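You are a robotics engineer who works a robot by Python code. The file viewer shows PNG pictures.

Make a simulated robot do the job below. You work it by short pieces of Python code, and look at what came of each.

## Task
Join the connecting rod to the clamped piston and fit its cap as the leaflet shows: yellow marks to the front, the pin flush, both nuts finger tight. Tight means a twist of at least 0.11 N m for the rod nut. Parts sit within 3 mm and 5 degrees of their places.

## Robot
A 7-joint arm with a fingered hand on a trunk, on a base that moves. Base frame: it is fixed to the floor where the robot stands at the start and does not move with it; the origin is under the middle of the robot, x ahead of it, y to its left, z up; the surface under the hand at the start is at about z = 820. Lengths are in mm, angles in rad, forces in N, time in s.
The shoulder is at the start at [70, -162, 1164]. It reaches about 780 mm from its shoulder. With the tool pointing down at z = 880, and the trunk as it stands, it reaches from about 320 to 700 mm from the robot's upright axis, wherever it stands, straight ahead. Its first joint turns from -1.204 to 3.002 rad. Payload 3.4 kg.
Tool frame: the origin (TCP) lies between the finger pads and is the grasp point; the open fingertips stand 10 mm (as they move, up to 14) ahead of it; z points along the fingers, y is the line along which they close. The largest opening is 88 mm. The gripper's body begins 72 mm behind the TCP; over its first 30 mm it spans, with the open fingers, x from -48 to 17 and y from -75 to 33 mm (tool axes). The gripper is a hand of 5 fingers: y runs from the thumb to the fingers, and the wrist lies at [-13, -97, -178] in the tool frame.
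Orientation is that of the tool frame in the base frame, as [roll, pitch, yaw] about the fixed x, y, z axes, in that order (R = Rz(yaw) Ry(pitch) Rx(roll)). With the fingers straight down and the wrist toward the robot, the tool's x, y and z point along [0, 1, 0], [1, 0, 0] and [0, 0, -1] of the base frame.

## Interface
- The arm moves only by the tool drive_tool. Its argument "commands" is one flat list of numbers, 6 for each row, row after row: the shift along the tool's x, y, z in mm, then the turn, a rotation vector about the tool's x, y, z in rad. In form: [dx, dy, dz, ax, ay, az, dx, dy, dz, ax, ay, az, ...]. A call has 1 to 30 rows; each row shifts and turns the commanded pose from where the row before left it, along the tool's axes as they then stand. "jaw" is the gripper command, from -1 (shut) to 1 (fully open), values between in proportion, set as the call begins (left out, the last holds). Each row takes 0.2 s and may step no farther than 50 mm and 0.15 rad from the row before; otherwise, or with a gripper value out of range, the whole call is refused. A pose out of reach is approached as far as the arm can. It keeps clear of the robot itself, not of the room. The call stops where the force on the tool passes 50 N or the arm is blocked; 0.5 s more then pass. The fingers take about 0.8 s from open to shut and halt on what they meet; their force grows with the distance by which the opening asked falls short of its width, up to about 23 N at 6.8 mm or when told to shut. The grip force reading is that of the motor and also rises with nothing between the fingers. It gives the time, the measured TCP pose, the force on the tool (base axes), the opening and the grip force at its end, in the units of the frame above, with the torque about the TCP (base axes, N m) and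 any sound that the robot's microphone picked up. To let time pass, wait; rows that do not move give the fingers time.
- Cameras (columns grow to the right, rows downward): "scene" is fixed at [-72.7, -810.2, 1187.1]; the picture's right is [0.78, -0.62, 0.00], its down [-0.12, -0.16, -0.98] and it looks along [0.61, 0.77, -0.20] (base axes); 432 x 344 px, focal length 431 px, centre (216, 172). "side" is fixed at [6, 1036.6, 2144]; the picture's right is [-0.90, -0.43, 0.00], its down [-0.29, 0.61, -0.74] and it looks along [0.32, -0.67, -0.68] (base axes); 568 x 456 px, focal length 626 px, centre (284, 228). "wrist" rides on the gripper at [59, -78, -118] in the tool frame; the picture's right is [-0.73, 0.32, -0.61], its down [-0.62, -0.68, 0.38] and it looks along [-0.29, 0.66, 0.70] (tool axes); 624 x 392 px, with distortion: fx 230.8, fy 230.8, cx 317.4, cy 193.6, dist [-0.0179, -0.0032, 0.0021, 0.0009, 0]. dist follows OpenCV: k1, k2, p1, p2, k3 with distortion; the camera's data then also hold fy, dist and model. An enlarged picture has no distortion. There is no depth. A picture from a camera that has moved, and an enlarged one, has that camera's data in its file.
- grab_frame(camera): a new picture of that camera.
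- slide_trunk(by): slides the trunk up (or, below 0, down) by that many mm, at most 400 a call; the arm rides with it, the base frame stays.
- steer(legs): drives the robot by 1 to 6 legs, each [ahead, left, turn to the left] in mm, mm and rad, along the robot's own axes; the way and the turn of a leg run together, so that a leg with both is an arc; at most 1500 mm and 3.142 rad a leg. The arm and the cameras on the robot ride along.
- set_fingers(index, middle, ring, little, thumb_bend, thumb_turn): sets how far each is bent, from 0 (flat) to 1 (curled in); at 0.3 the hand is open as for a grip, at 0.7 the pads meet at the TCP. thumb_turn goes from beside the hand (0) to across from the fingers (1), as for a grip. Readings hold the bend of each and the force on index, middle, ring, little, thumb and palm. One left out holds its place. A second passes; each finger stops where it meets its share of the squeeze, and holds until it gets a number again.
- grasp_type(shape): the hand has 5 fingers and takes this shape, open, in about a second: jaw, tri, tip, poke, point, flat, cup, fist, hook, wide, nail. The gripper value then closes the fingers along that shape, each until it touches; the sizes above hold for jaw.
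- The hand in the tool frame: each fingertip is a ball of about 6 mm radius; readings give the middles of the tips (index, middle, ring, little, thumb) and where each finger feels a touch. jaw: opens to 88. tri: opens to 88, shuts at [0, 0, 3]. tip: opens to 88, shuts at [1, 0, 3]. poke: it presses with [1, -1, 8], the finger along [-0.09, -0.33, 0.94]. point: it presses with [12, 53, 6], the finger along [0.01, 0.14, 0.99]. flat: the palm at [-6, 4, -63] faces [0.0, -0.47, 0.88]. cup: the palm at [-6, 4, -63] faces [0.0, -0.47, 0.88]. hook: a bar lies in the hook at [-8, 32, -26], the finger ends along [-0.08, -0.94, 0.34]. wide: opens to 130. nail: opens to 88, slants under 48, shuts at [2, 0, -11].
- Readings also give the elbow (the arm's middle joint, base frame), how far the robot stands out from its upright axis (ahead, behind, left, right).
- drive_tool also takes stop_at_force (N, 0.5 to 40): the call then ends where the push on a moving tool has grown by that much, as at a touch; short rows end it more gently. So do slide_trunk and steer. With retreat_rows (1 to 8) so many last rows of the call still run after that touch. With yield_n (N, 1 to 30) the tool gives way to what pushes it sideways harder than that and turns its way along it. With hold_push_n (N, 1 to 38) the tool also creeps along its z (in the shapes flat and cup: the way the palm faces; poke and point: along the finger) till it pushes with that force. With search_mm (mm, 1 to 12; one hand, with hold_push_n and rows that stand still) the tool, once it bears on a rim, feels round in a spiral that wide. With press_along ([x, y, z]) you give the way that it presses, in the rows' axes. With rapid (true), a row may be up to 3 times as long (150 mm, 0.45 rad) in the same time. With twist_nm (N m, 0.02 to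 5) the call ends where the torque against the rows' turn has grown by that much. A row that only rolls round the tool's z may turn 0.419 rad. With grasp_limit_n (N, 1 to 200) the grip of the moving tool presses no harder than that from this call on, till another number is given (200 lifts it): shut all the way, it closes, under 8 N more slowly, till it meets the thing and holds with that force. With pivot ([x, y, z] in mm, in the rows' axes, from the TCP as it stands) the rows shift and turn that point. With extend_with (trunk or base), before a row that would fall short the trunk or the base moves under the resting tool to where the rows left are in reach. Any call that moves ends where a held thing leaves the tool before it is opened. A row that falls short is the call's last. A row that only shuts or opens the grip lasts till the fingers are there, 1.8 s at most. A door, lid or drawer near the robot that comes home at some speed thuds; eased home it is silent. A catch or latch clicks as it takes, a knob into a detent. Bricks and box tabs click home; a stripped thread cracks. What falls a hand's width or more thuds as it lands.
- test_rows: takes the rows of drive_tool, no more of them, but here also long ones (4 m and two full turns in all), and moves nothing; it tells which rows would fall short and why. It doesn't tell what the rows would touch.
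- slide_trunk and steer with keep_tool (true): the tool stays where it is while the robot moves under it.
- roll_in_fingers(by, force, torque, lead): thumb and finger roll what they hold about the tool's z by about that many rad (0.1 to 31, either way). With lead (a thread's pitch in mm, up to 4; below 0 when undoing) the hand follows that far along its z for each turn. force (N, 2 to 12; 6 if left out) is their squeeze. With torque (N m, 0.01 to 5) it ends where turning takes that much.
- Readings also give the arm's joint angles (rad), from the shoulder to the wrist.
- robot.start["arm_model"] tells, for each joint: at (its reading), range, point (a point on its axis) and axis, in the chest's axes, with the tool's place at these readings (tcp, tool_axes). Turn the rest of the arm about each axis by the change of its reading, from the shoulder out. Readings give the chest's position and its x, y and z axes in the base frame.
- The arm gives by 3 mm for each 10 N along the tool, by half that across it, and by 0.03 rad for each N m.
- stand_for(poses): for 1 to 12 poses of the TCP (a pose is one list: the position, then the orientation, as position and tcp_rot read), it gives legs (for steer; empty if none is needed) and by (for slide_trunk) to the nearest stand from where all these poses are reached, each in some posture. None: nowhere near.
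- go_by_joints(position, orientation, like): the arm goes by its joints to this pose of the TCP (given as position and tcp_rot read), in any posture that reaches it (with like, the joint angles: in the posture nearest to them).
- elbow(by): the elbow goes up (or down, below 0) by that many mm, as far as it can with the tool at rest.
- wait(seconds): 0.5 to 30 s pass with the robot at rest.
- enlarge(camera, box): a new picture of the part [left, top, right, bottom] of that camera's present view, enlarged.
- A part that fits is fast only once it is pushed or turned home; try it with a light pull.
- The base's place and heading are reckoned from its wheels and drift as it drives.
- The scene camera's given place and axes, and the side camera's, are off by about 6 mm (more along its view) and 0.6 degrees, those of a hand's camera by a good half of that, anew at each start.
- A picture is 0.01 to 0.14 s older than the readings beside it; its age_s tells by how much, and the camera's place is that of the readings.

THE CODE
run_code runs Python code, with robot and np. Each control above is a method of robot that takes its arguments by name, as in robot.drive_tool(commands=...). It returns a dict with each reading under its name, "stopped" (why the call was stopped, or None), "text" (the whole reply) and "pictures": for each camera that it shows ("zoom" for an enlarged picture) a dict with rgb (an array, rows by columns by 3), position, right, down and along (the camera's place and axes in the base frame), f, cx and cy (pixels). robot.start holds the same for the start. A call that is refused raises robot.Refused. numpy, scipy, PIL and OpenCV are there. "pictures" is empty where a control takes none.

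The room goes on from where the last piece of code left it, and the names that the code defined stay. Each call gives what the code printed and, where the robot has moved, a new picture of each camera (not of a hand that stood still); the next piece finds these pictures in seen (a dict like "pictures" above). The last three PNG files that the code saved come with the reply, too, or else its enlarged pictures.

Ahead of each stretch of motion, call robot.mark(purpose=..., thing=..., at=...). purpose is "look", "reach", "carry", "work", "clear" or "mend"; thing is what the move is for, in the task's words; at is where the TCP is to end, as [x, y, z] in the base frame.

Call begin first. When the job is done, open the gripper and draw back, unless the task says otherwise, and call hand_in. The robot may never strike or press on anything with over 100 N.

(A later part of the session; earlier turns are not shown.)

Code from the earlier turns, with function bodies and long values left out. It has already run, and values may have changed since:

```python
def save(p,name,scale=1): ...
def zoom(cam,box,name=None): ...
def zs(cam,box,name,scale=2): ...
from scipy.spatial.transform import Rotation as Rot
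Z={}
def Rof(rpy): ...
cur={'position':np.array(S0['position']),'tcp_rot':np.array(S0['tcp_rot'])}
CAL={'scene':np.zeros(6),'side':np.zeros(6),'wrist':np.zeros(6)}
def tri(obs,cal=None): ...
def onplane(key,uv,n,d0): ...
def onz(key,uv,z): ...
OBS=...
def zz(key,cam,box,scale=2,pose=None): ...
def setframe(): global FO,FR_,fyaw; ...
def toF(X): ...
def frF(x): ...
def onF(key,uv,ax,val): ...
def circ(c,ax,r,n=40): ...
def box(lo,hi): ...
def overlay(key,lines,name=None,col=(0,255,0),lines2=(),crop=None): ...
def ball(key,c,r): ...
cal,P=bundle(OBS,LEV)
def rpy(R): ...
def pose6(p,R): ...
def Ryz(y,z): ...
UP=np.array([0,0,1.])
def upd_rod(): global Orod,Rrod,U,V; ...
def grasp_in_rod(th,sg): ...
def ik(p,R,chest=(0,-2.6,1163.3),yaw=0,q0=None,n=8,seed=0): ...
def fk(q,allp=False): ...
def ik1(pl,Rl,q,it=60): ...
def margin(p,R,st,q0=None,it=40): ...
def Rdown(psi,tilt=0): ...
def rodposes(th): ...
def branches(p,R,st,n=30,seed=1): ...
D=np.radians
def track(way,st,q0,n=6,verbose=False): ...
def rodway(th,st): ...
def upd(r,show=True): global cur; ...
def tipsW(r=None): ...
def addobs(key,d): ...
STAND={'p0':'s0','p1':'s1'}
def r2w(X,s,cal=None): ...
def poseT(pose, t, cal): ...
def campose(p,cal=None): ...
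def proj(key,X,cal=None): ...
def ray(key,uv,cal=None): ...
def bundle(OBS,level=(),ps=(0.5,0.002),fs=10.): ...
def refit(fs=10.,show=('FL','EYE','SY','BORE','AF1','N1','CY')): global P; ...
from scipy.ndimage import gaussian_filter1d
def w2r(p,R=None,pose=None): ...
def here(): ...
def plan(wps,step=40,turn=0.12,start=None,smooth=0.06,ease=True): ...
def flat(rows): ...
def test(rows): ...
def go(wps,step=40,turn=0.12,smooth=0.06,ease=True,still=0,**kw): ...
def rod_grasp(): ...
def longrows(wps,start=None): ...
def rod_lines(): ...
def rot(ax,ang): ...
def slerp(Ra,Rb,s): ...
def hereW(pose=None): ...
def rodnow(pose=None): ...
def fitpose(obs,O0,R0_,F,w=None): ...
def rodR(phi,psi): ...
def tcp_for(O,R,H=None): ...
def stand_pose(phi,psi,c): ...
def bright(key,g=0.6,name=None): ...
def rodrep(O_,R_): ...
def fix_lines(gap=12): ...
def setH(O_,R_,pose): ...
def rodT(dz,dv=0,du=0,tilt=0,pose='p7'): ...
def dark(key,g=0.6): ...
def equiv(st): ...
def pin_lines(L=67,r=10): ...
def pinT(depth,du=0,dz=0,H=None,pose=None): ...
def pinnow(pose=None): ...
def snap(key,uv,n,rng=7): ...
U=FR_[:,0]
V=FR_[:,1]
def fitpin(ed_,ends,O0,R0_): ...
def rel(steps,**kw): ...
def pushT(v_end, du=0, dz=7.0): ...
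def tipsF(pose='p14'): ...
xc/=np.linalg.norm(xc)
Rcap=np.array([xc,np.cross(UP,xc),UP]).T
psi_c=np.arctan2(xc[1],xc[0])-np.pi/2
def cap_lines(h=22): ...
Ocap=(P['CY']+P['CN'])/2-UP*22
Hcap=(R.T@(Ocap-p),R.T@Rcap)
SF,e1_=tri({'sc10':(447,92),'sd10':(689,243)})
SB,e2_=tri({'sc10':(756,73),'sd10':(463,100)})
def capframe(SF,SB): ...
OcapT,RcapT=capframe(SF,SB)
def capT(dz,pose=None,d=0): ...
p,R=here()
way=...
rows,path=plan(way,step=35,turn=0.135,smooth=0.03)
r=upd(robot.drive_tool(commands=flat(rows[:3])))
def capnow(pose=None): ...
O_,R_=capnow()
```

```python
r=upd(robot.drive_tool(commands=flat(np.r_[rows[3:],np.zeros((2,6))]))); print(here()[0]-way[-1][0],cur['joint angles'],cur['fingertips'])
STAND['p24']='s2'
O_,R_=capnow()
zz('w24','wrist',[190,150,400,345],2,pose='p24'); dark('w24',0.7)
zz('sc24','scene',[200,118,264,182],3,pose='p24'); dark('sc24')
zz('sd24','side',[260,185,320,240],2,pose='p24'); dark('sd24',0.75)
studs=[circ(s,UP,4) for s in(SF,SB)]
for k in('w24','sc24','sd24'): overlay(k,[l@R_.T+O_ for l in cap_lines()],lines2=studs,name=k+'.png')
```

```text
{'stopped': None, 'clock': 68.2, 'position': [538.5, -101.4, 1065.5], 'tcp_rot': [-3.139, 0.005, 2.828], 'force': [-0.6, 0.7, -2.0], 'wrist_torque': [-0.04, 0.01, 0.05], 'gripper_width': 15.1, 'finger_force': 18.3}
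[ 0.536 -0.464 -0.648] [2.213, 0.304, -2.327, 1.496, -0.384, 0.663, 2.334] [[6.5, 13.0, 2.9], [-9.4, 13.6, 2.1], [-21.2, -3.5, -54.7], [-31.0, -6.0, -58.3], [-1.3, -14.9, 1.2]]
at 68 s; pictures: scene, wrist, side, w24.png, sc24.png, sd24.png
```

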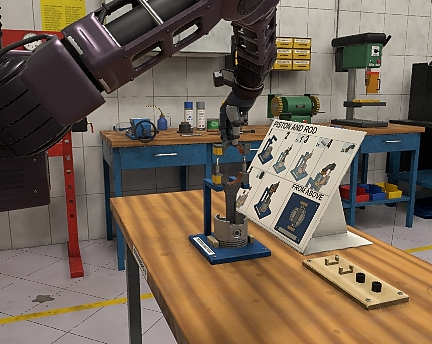

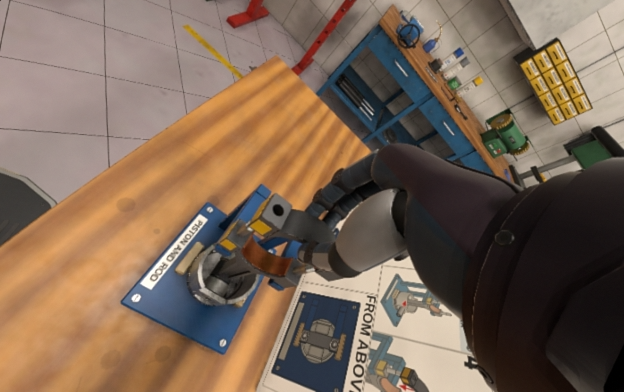

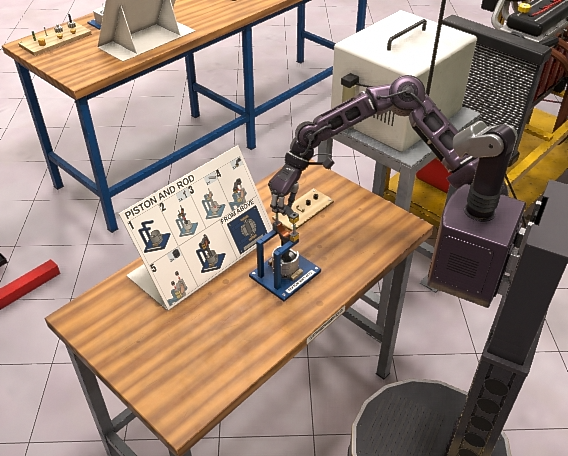

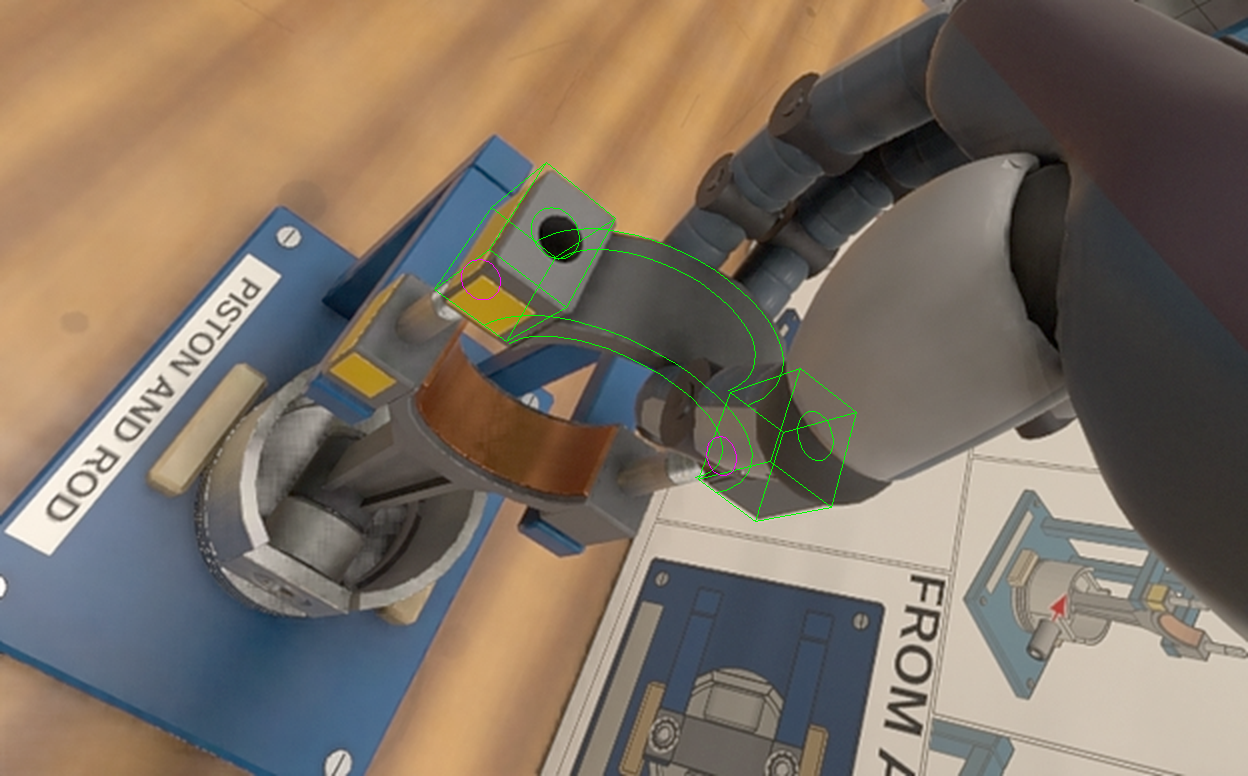

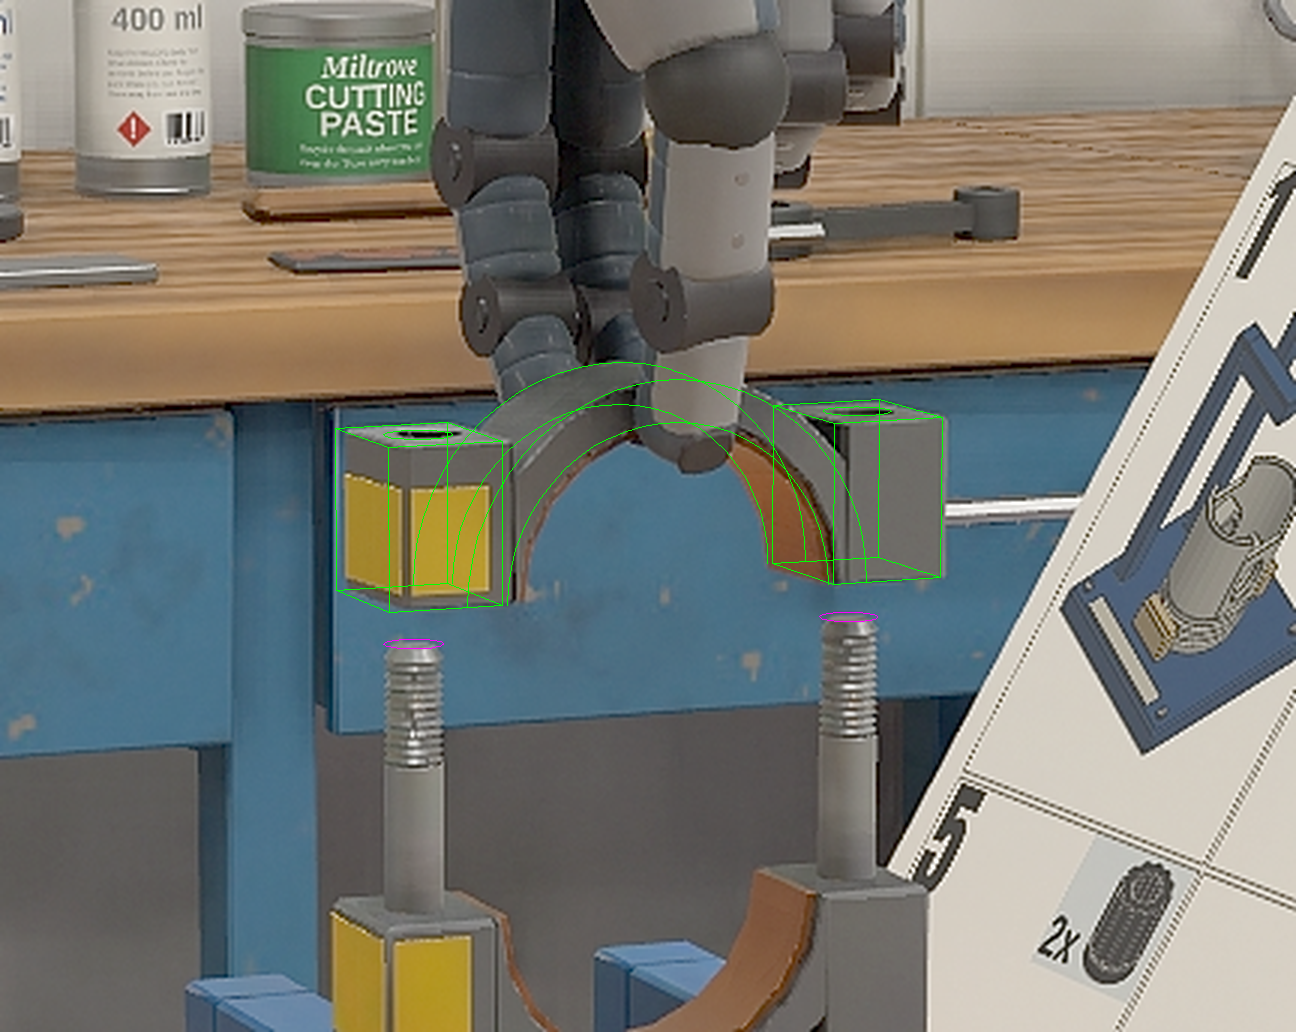

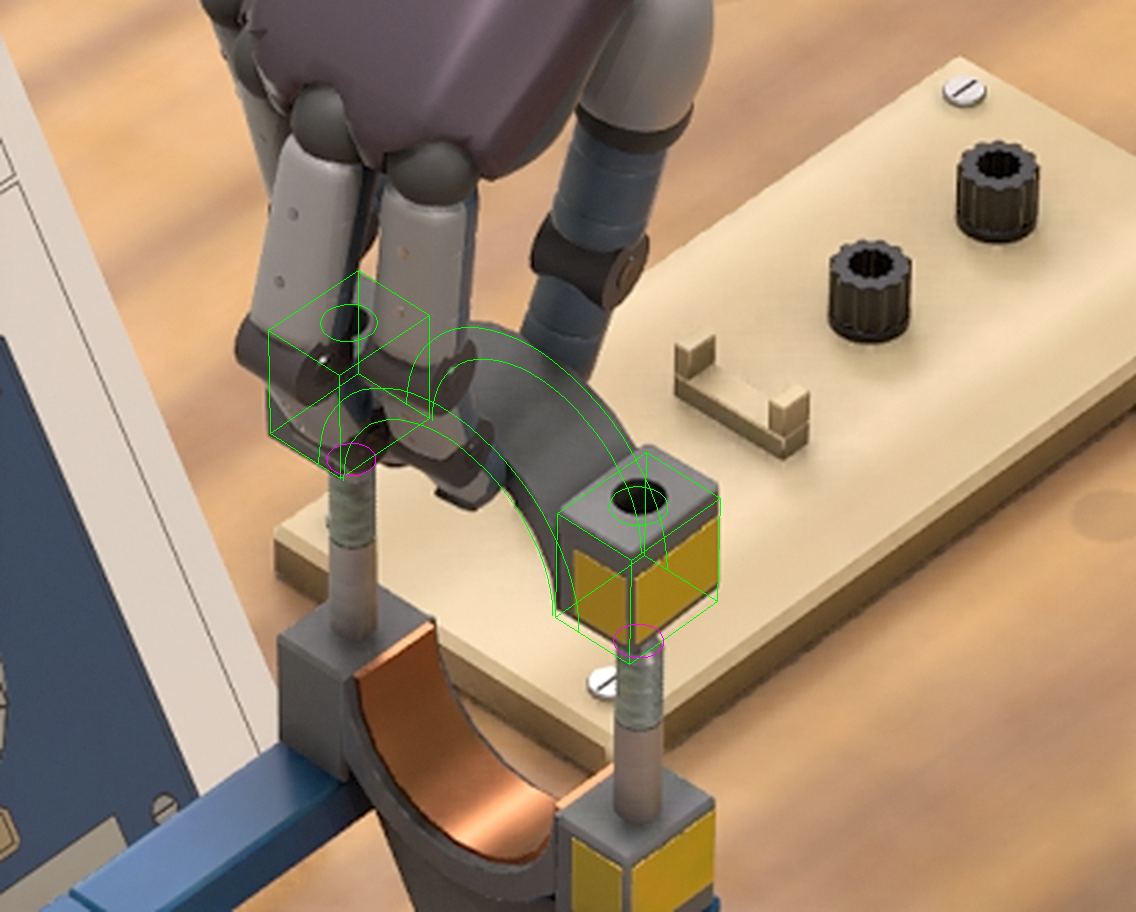

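```python
def oncap(key,uv,ax,val):
    n=Rcap[:,ax]; return (onplane(key,uv,n,Ocap@n+val)-Ocap)@Rcap
for uv in[(903,459),(992,438),(903,587),(992,569)]: print('sc',oncap('sc_cap',uv,1,-10.6).round(1))
for uv in[(391,399),(437,417),(390,442),(435,461)]: print('sd',oncap('sd_cap',uv,1,10.6).round(1))
zz('sc24b','scene',[210,138,256,168],3,pose='p24'); dark('sc24b'); save(Z['sc24b'],'sc24b.png',3)
zz('sd24b','side',[272,196,304,228],2,pose='p24'); dark('sd24b',0.75); save(Z['sd24b'],'sd24b.png',2)
zz('w24b','wrist',[215,185,330,300],2,pose='p24'); dark('w24b',0.7); save(Z['w24b'],'w24b.png',2)
k='w24';print({n:proj(k,P[n]).round(0).tolist() for n in P if np.all(proj(k,P[n])>0) and np.all(proj(k,P[n])<[1248,776])})
```

```text
sc [ 28.3 -10.6  16.1]
sc [ 39.2 -10.6  15.9]
sc [ 28.2 -10.6   1.8]
sc [ 39.1 -10.6   1.1]
sd [39.3 10.6 14.8]
sd [28.3 10.6 15.5]
sd [38.7 10.6  2.1]
sd [27.8 10.6  2.4]
{'FL': [288.0, 237.0], 'BL': [529.0, 403.0], 'BR': [338.0, 766.0], 'EYE': [645.0, 171.0], 'SN': [304.0, 64.0], 'AF1': [314.0, 384.0], 'AF2': [367.0, 419.0], 'AB1': [536.0, 526.0], 'AB2': [579.0, 556.0], 'PF': [255.0, 550.0], 'PB': [360.0, 609.0], 'PFl': [242.0, 556.0], 'PBl': [345.0, 614.0], 'PBL': [473.0, 410.0], 'BORE': [280.0, 589.0]}
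at 68 s; pictures: sc24b.png, sd24b.png, w24b.png
```

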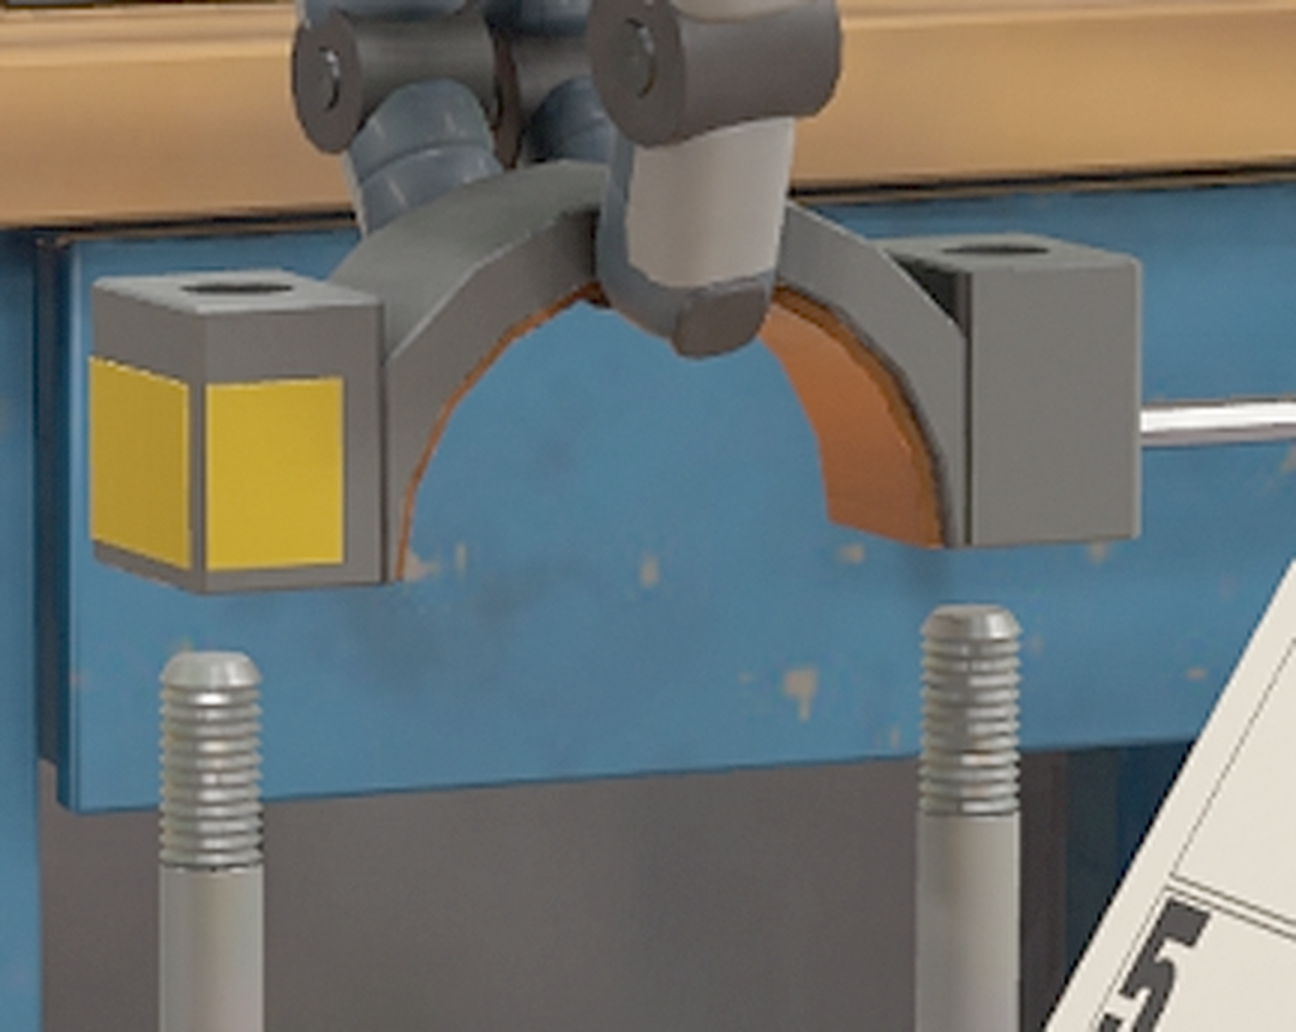

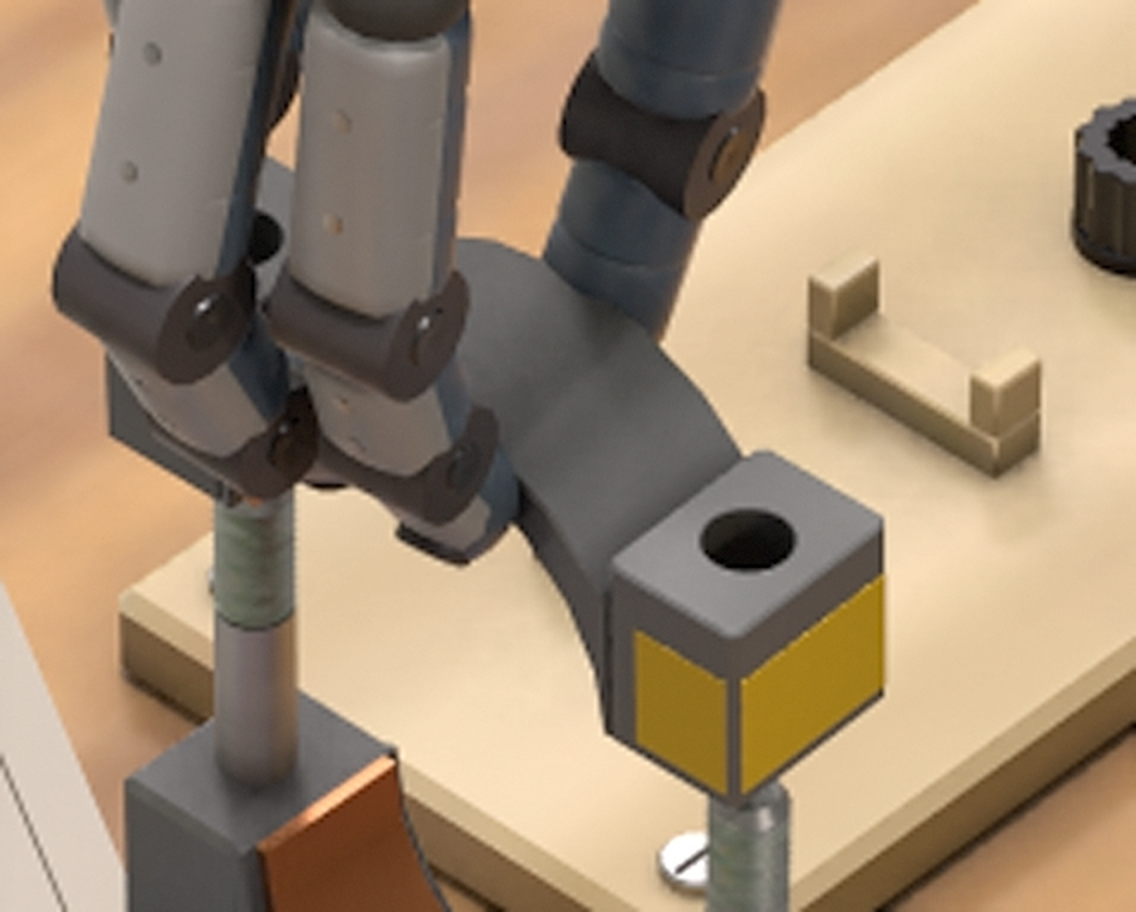

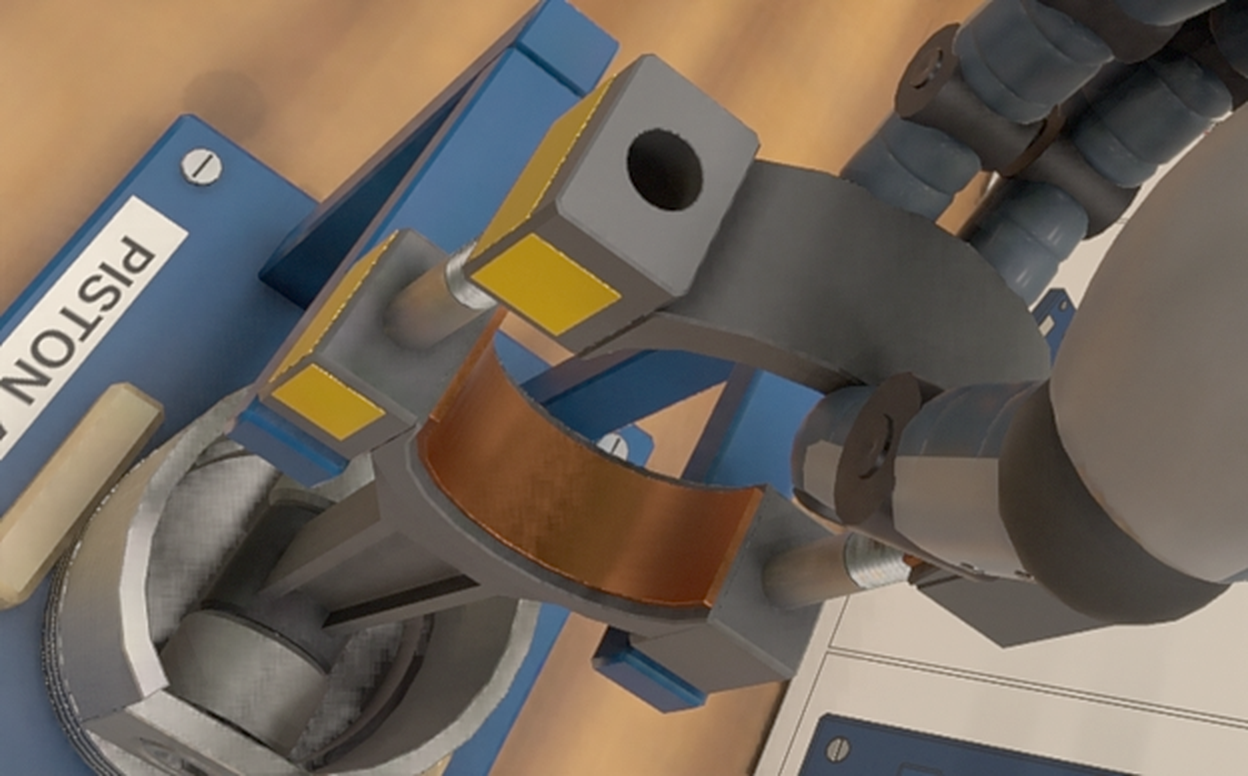

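```python
addobs('w24',{'FL':(289,237),'BR':(339,764),'AF1':(310,385),'AB2':(583,548),'PF':(254,548)})
OBS['AB2'].pop('w24'); OBS['AF1'].pop('w24')
addobs('w24b',{'FL':(201,167),'PF':(167,687)})
addobs('w20',{'FR':(19,437)})
refit(0.01,show=()); U=FR_[:,0];V=FR_[:,1]
SF,e1_=tri({'sc24b':(211,657),'sd10':(689,243),'sd18':(629,122)}); SB,e2_=tri({'sc24b':(971,610),'sd10':(463,100)}); print(toF(SF),toF(SB),e1_,e2_)
OcapT,RcapT=capframe(SF,SB)
CF={'hy':np.array([32,0,22.]),'hn':np.array([-32,0,22.])}
for s,nm in((1,'p'),(-1,'m')):
    CF['ti'+nm]=np.array([28.2,s*10.6,16]);CF['to'+nm]=np.array([39.2,s*10.6,16]);CF['bi'+nm]=np.array([28.2,s*10.6,1.6]);CF['bo'+nm]=np.array([39.2,s*10.6,1.6])
obsC={'sc24b':{'hy':(238,289),'hn':(995,249),'top':(207,383),'tip':(342,378),'bop':(207,570),'bip':(343,563),(-39.7,10.2,0.2):(1138,538),(-24,10.2,0.1):(966,545)},
      'sd24b':{'hy':(748,540),'tim':(637,629),'tom':(727,682),'bim':(636,742),'bom':(726,796),'hn':(240,233),(-39.7,-10.2,0.2):(110,434)},
      'w24b':{'hy':(665,170),'top':(533,234),'tip':(621,295),'bop':(471,276),'bip':(559,336),(-24,10.2,0.1):(912,577),(-39.7,10.2,0.2):(1003,647)}}
obsC['w24b'].pop((-24,10.2,0.1)); obsC['w24b'].pop((-39.7,10.2,0.2))
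O_,R_=fitpose(obsC,*capnow('p24'),CF)
def caprep(O_,R_):
    print('front hole-stud',((O_+R_@[32,0,0]-SF)@FR_).round(2),'back',((O_+R_@[-32,0,0]-SB)@FR_).round(2),'rot deg',np.degrees(Rot.from_matrix(FR_.T@R_@RcapT.T@FR_).as_rotvec()).round(2))
caprep(O_,R_)
overlay('w24b',[l@R_.T+O_ for l in cap_lines()],lines2=[circ(s-UP*d,UP,4) for s in(SF,SB) for d in(0,17,37)])
a=np.asarray(Z['sc24b']['rgb']).astype(float).mean(2)[232:287,62:78].mean(1); a-=gaussian_filter1d(a,5)
fr=np.linspace(0.1,0.3,400); amp=[abs((a*np.exp(-2j*np.pi*f*np.arange(len(a)))).sum()) for f in fr]
ppm=np.linalg.norm(proj('sc24b',SF)-proj('sc24b',SF-UP*10))/10/3; print('pitch',1/fr[np.argmax(amp)]/ppm)
```

```text
rms 0.7926345176879664 max 12.167242561710813
[534.901 -94.781   0.   ] [-17.917 -17.98 ]
scene [-1.8  3.4  3.9] [6.5 3.1 1.2]
side [ 1.6 -1.2 -0.3] [ 1.8  1.  -0.3]
wrist [ -2.2   0.8 -11. ] [-2.7  6.4  3.7]
p0 [ 0.  0. -0.] [ 0.2 -0.1  0.2]
p1 [0.4 0.2 0.2] [ 0.4 -0.1 -0.5]
p10 [-0.3  0.  -0.1] [0.2 1.5 0.1]
p11 [ 0.2  0.1 -0.1] [ 0.2 -0.5  0.8]
p12 [-0.7  0.1 -0.1] [-0.2  0.4  0.2]
p13 [ 0.2 -0.2 -0.1] [-0.5 -0.1  0.5]
p14 [ 0.1  0.5 -0.2] [-0.4  0.6 -0.3]
p2 [-0.4  0.2 -0.2] [ 0.3 -0.3 -0.4]
p20 [ 0.5 -0.   0. ] [ 0.  -0.3 -0.4]
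p24 [-0.3 -0.3  0.2] [ 1.6  0.4 -0.3]
p7 [ 0.2 -0.5  0.4] [-1.6 -0.5  0.7]
s1 [0.6 0.7 0. ] [-0.   0.   0.4]
s2 [-0.5  0.4 -0. ] [ 0.   0.  -4.8]
f [ 0. -0. -0.] [-0. -0. -0.]
[ -27.388   -4.975 1032.647] [  36.632   -5.241 1032.724] [0.057 0.124 0.077] [0.124 0.124]
fit rms mm 0.25 [  0.9  -0.4   0.  -16.7  10.1  27.2]
front hole-stud [ 1.93 -1.97  6.64] back [ 1.9  -0.58  6.47] rot deg [-1.06  0.07  1.25]
pitch 1.2498327132736275
at 68 s; pictures: o_w24b.png
```

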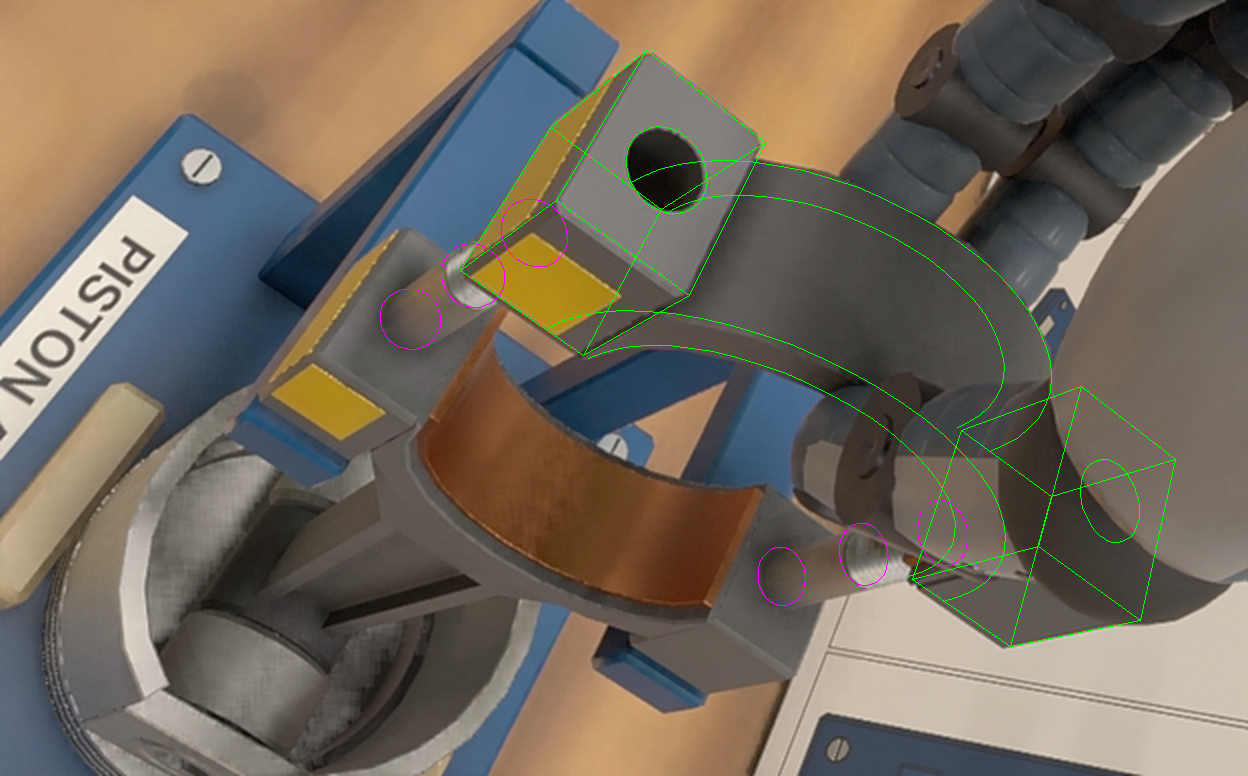

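```python
for n,o in OBS.items():
    for k,uv in list(o.items()):
        e=np.linalg.norm(proj(k,P[n])-uv)
        if e>5: print('drop',n,k,e); o.pop(k)
refit(0.01,show=()); U=FR_[:,0];V=FR_[:,1]
SF,e1_=tri({'sc24b':(211,657),'sd10':(689,243),'sd18':(629,122)}); SB,e2_=tri({'sc24b':(971,610),'sd10':(463,100)})
OcapT,RcapT=capframe(SF,SB)
O_,R_=fitpose(obsC,*capnow('p24'),CF); caprep(O_,R_)
Hcap=setH(O_,R_,'p24')
r=go([capT(39,pose='p24')],step=4,turn=0.03,ease=False,still=2)
O_,R_=capnow('p24'); caprep(O_,R_)
STAND['p25']='s2'; CAL['p25']=CAL['p24'].copy()
zz('sc25b','scene',[210,138,256,168],3,pose='p25'); dark('sc25b')
zz('sd25b','side',[272,196,304,228],2,pose='p25'); dark('sd25b',0.75)
for k in('sc25b','sd25b'): overlay(k,[l@RcapT.T+OcapT+UP*39 for l in cap_lines()],name=k+'.png')
```

```text
drop PF w24b 19.796749696296867
rms 0.4760721918656956 max 2.2215624681049206
[535.042 -94.684   0.   ] [-17.907 -17.974]
scene [-1.6  3.7  4.1] [6.8 3.  1.2]
side [ 2.  -1.5 -0.1] [ 1.6  0.7 -0.2]
wrist [ -2.    0.9 -10.8] [-2.4  5.8  3.5]
p0 [ 0.   0.  -0.1] [ 0.3 -0.3 -0. ]
p1 [0.4 0.2 0.2] [ 0.3 -0.2 -0.5]
p10 [-0.3  0.  -0.1] [0.2 1.4 0. ]
p11 [ 0.1 -0.  -0.2] [ 0.  -0.4  0.7]
p12 [-0.8  0.  -0.1] [-0.2  0.4  0.1]
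p13 [ 0.1 -0.2 -0. ] [-0.5 -0.1  0.4]
p14 [-0.   0.3 -0.2] [-0.2  0.3  0.2]
p2 [-0.3  0.3 -0.1] [ 0.3 -0.3 -0.5]
p20 [ 0.6 -0.1  0.1] [-0.  -0.4 -0.6]
p24 [-0.   0.   0.2] [0.6 0.7 0.1]
p7 [ 0.1 -0.5  0.3] [-1.7 -0.7  0.9]
s1 [0.7 0.8 0. ] [-0.   0.   0.1]
s2 [-0.3  0.7 -0. ] [ 0.  0. -5.]
f [ 0. -0. -0.] [ 0.  0. -0.]
fit rms mm 0.22 [  0.6  -0.8   0.1 -14.   11.5  24.6]
front hole-stud [ 1.95 -1.62  6.8 ] back [ 1.93 -0.4   6.49] rot deg [-1.   0.2  1.1]
{'stopped': None, 'clock': 69.0, 'position': [536.0, -100.6, 1062.9], 'tcp_rot': [3.126, 0.005, 2.81], 'force': [0.2, 0.3, -2.0], 'wrist_torque': [0.0, 0.03, -0.02], 'gripper_width': 15.1, 'finger_force': 17.8}
err [-0.8 -0.4  2. ] [2. 3. 1.] q [2.217, 0.314, -2.335, 1.531, -0.386, 0.613, 2.347]
front hole-stud [-0.69 -0.6   4.17] back [-0.7  -0.52  3.88] rot deg [0.04 0.18 0.07]
at 69 s; pictures: scene, wrist, side, sc25b.png, sd25b.png
```

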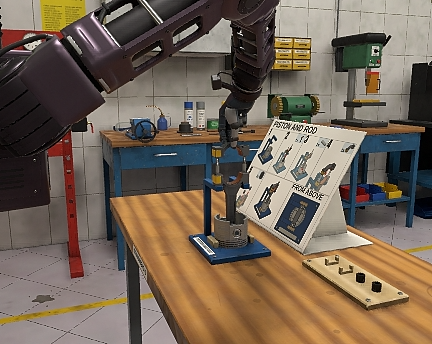

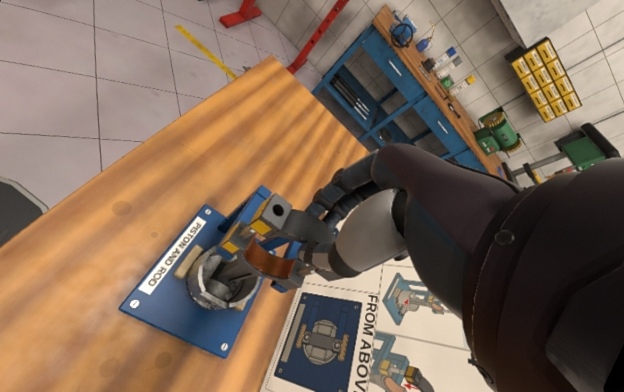

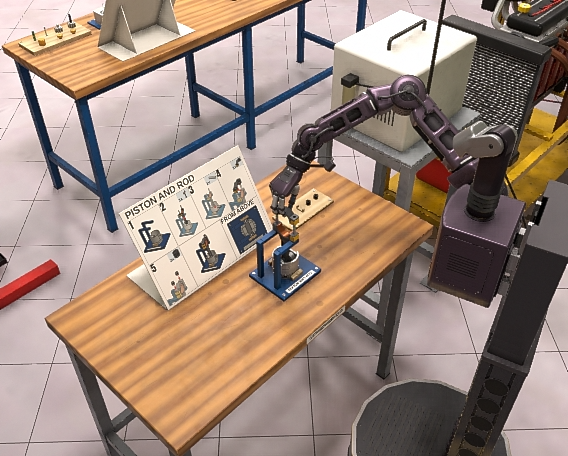

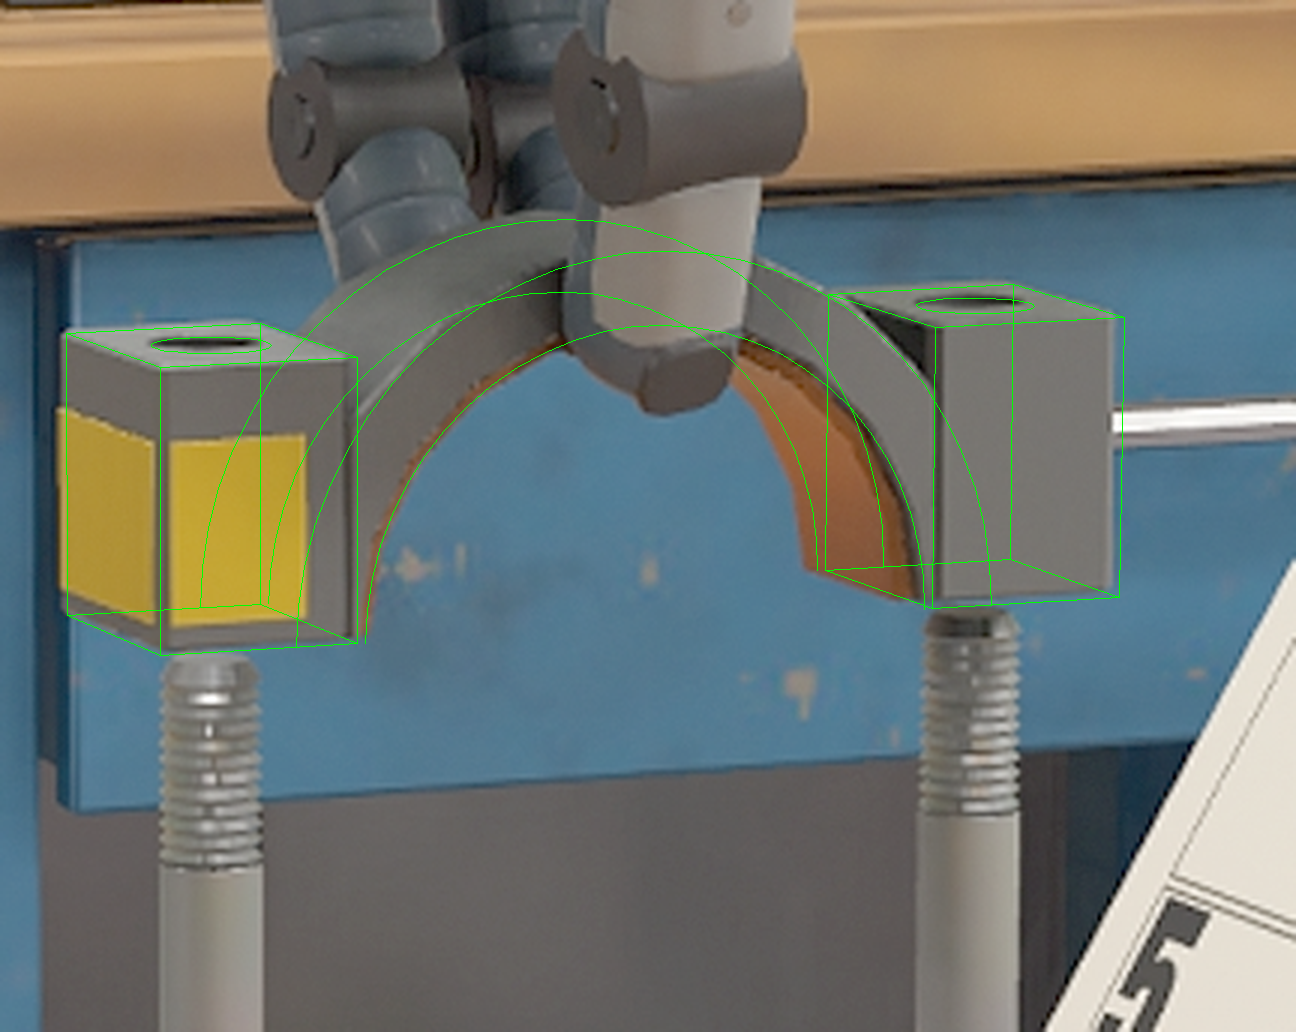

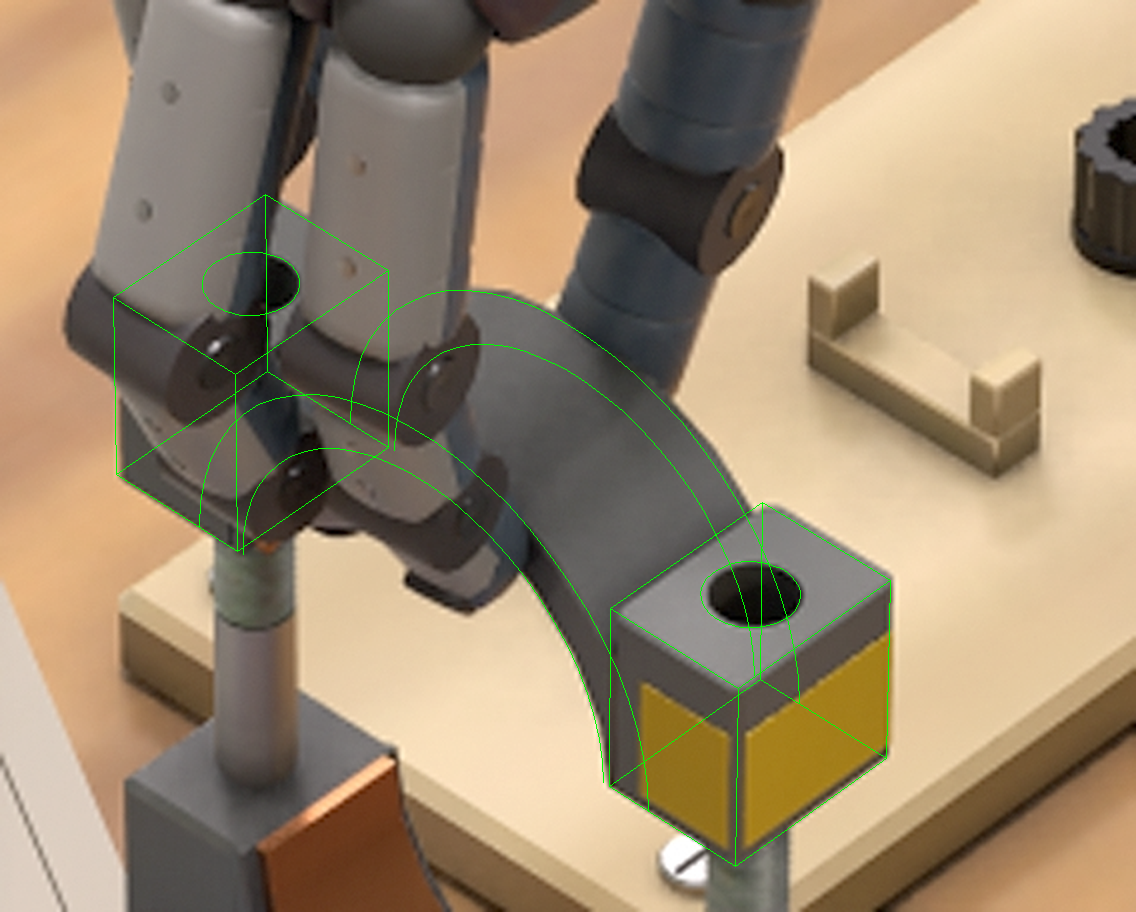

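```python
r=rel([U*0.3-UP*1.2,-UP*1.5,-UP*2,-UP*3]+[-UP*4.7]*6+[-UP*3,-UP*1.6],stop_at_force=4)
O_,R_=capnow('p24'); caprep(O_,R_)
STAND['p26']='s2'; CAL['p26']=CAL['p24'].copy()
zz('sc26','scene',[205,145,260,195],3,pose='p26'); dark('sc26')
overlay('sc26',[l@RcapT.T+OcapT for l in cap_lines()],name='sc26.png')
```

```text
{'stopped': None, 'clock': 71.7, 'position': [537.4, -100.8, 1022.2], 'tcp_rot': [3.125, 0.007, 2.811], 'force': [0.7, -0.3, 1.6], 'wrist_torque': [-0.04, 0.01, -0.03], 'gripper_width': 14.9, 'finger_force': 18.1}
mean None ff [9.4, 8.2, 0.1, 0.0, 18.2, 0.0]
front hole-stud [  0.76  -0.37 -36.59] back [  0.75  -0.23 -36.75] rot deg [0.1  0.07 0.13]
at 72 s; pictures: scene, wrist, side, sc26.png
```

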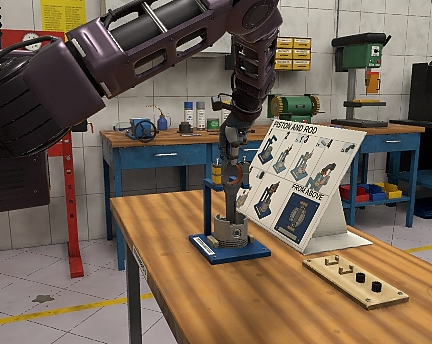

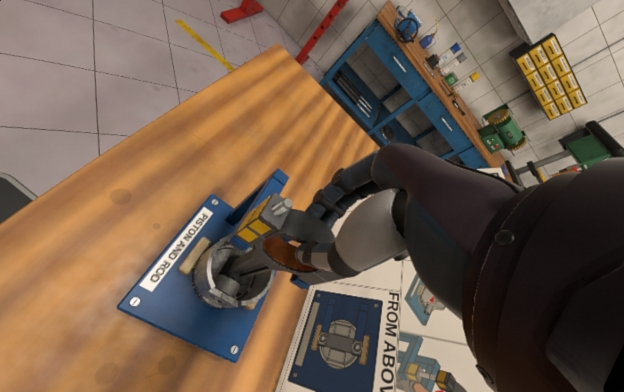

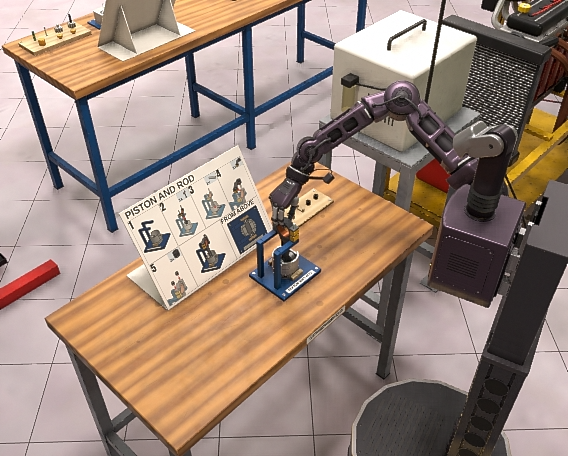

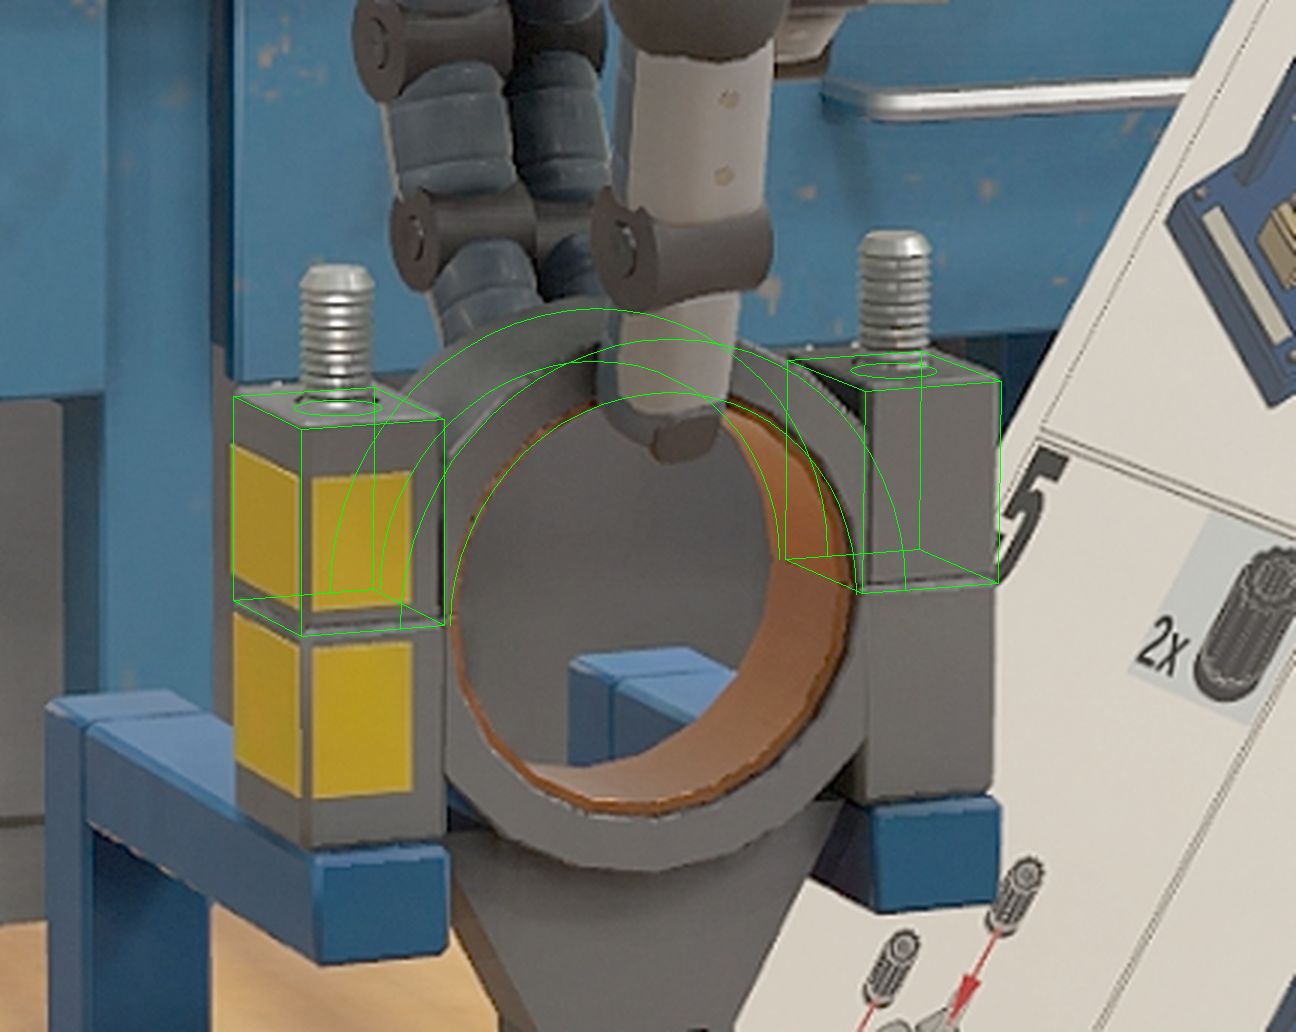

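```python
p,R=here()
robot.mark(purpose='clear',thing='rod cap',at=[float(x) for x in p+UP*45-V*15])
r=upd(robot.drive_tool(commands=[0]*6,jaw=-0.2))
r=go([(p+UP*28,R),(p+UP*46-V*22+U*12,R)],step=20,smooth=0.1)
robot.mark(purpose='reach',thing='rod nut',at=[float(x) for x in w2r(P['N1']-UP*3)])
r=upd(robot.grasp_type(shape='tip')); print(r['text'])
STAND['p27']='s2'
zz('sc27','scene',[205,105,275,195],3,pose='p27'); dark('sc27'); save(Z['sc27'],'sc27.png',3)
zz('sd27','side',[262,195,312,250],2,pose='p27'); dark('sd27',0.75); save(Z['sd27'],'sd27.png',2)
for yaw in(-288,-300,-315):
    for n in('N1','N2'):
        t=w2r(P[n]-UP*3,Rdown(D(yaw))); print(yaw,n,robot.test_rows(commands=flat(longrows([(t[0]+UP*100,t[1]),t])))['text'].split('\n')[0][:150],margin(*t,(12.8,-101.6,-.051,-4),np.array(cur['joint angles']))[:2])
```

```text
{'stopped': None, 'clock': 73.3, 'position': [536.3, -100.3, 1021.6], 'tcp_rot': [3.125, 0.007, 2.811], 'force': [-0.4, -0.7, -0.1], 'wrist_torque': [0.04, 0.02, 0.02], 'gripper_width': 34.4, 'finger_force': 0.0}
{'stopped': None, 'clock': 74.7, 'position': [541.9, -125.5, 1068.4], 'tcp_rot': [3.125, 0.007, 2.811], 'force': [0.9, 0.1, 0.3], 'wrist_torque': [0.02, -0.02, 0.02], 'gripper_width': 34.4, 'finger_force': 0.1}
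err [-0.1 -0.1  0.2] [0. 0. 0.] q [2.203, 0.38, -2.307, 1.506, -0.433, 0.681, 2.335]
{'stopped': None, 'clock': 75.6, 'position': [541.7, -125.3, 1068.3], 'tcp_rot': [3.125, 0.007, 2.811], 'force': [-0.6, -0.4, -0.2], 'wrist_torque': [0.02, -0.03, -0.01], 'gripper_width': 81.6, 'finger_force': 0.1}
clock: 75.6
position: [541.7, -125.3, 1068.3]
tcp_rot: [3.125, 0.007, 2.811]
force: [-0.6, -0.4, -0.2]
wrist_torque: [0.02, -0.03, -0.01]
gripper_width: 81.6
finger_force: 0.1
shape: tip
bend: [0.31, 0.91, 0.95, 0.96, 0.33, 0.98]
finger forces: [0.1, 0.0, 0.0, 0.0, 0.1, 0.0]
fingertips: [[0.5, 47.6, 1.4], [-8.5, -2.9, -36.3], [-22.3, -6.3, -47.1], [-29.8, -6.5, -52.6], [0.2, -49.0, 2.2]]
joint angles: [2.203, 0.38, -2.307, 1.506, -0.431, 0.681, 2.335]
elbow: [316.4, -372.2, 1319.7]
trunk travel left (down, up): [-646.0, 294.0]
robot x, y, heading: [9.6, -99.9, -0.051]
stands out: [586.0, 261.0, 261.0, 334.0]
chest position: [12.5, -101.8, 1161.0]
chest axes: [[0.9987, -0.0519, -0.001], [0.0519, 0.9987, 0.0012], [0.0009, -0.0013, 1.0]]
-288 N1 every row is in reach (np.float64(0.06957302654693298), array([ 1.356,  0.445, -2.057,  0.201, -0.367,  1.344,  1.371]))
-288 N2 would fall short: row 2 (row 2: joint 6 at its end (1 is at the shoulder); short by 22.0 mm and 0.0 rad; the last pose is in reach with the trunk move (np.float64(-0.08586808299184553), array([ 1.319,  0.461, -1.964,  0.072, -0.434,  1.414,  1.293]))
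-300 N1 every row is in reach (np.float64(0.4295543056296409), array([ 1.422,  0.681, -1.928,  0.722, -0.599,  0.984,  1.71 ]))
-300 N2 every row is in reach (np.float64(0.3332577279378659), array([ 1.402,  0.698, -1.934,  0.601, -0.541,  1.08 ,  1.601]))
-315 N1 every row is in reach (np.float64(0.6163451382654619), array([ 1.461,  0.791, -1.949,  0.99 , -0.764,  0.711,  2.091]))
-315 N2 every row is in reach (np.float64(0.6292572041203796), array([ 1.442,  0.835, -1.93 ,  0.916, -0.7  ,  0.784,  1.969]))
at 79 s; pictures: scene, wrist, side, sc27.png, sd27.png
```

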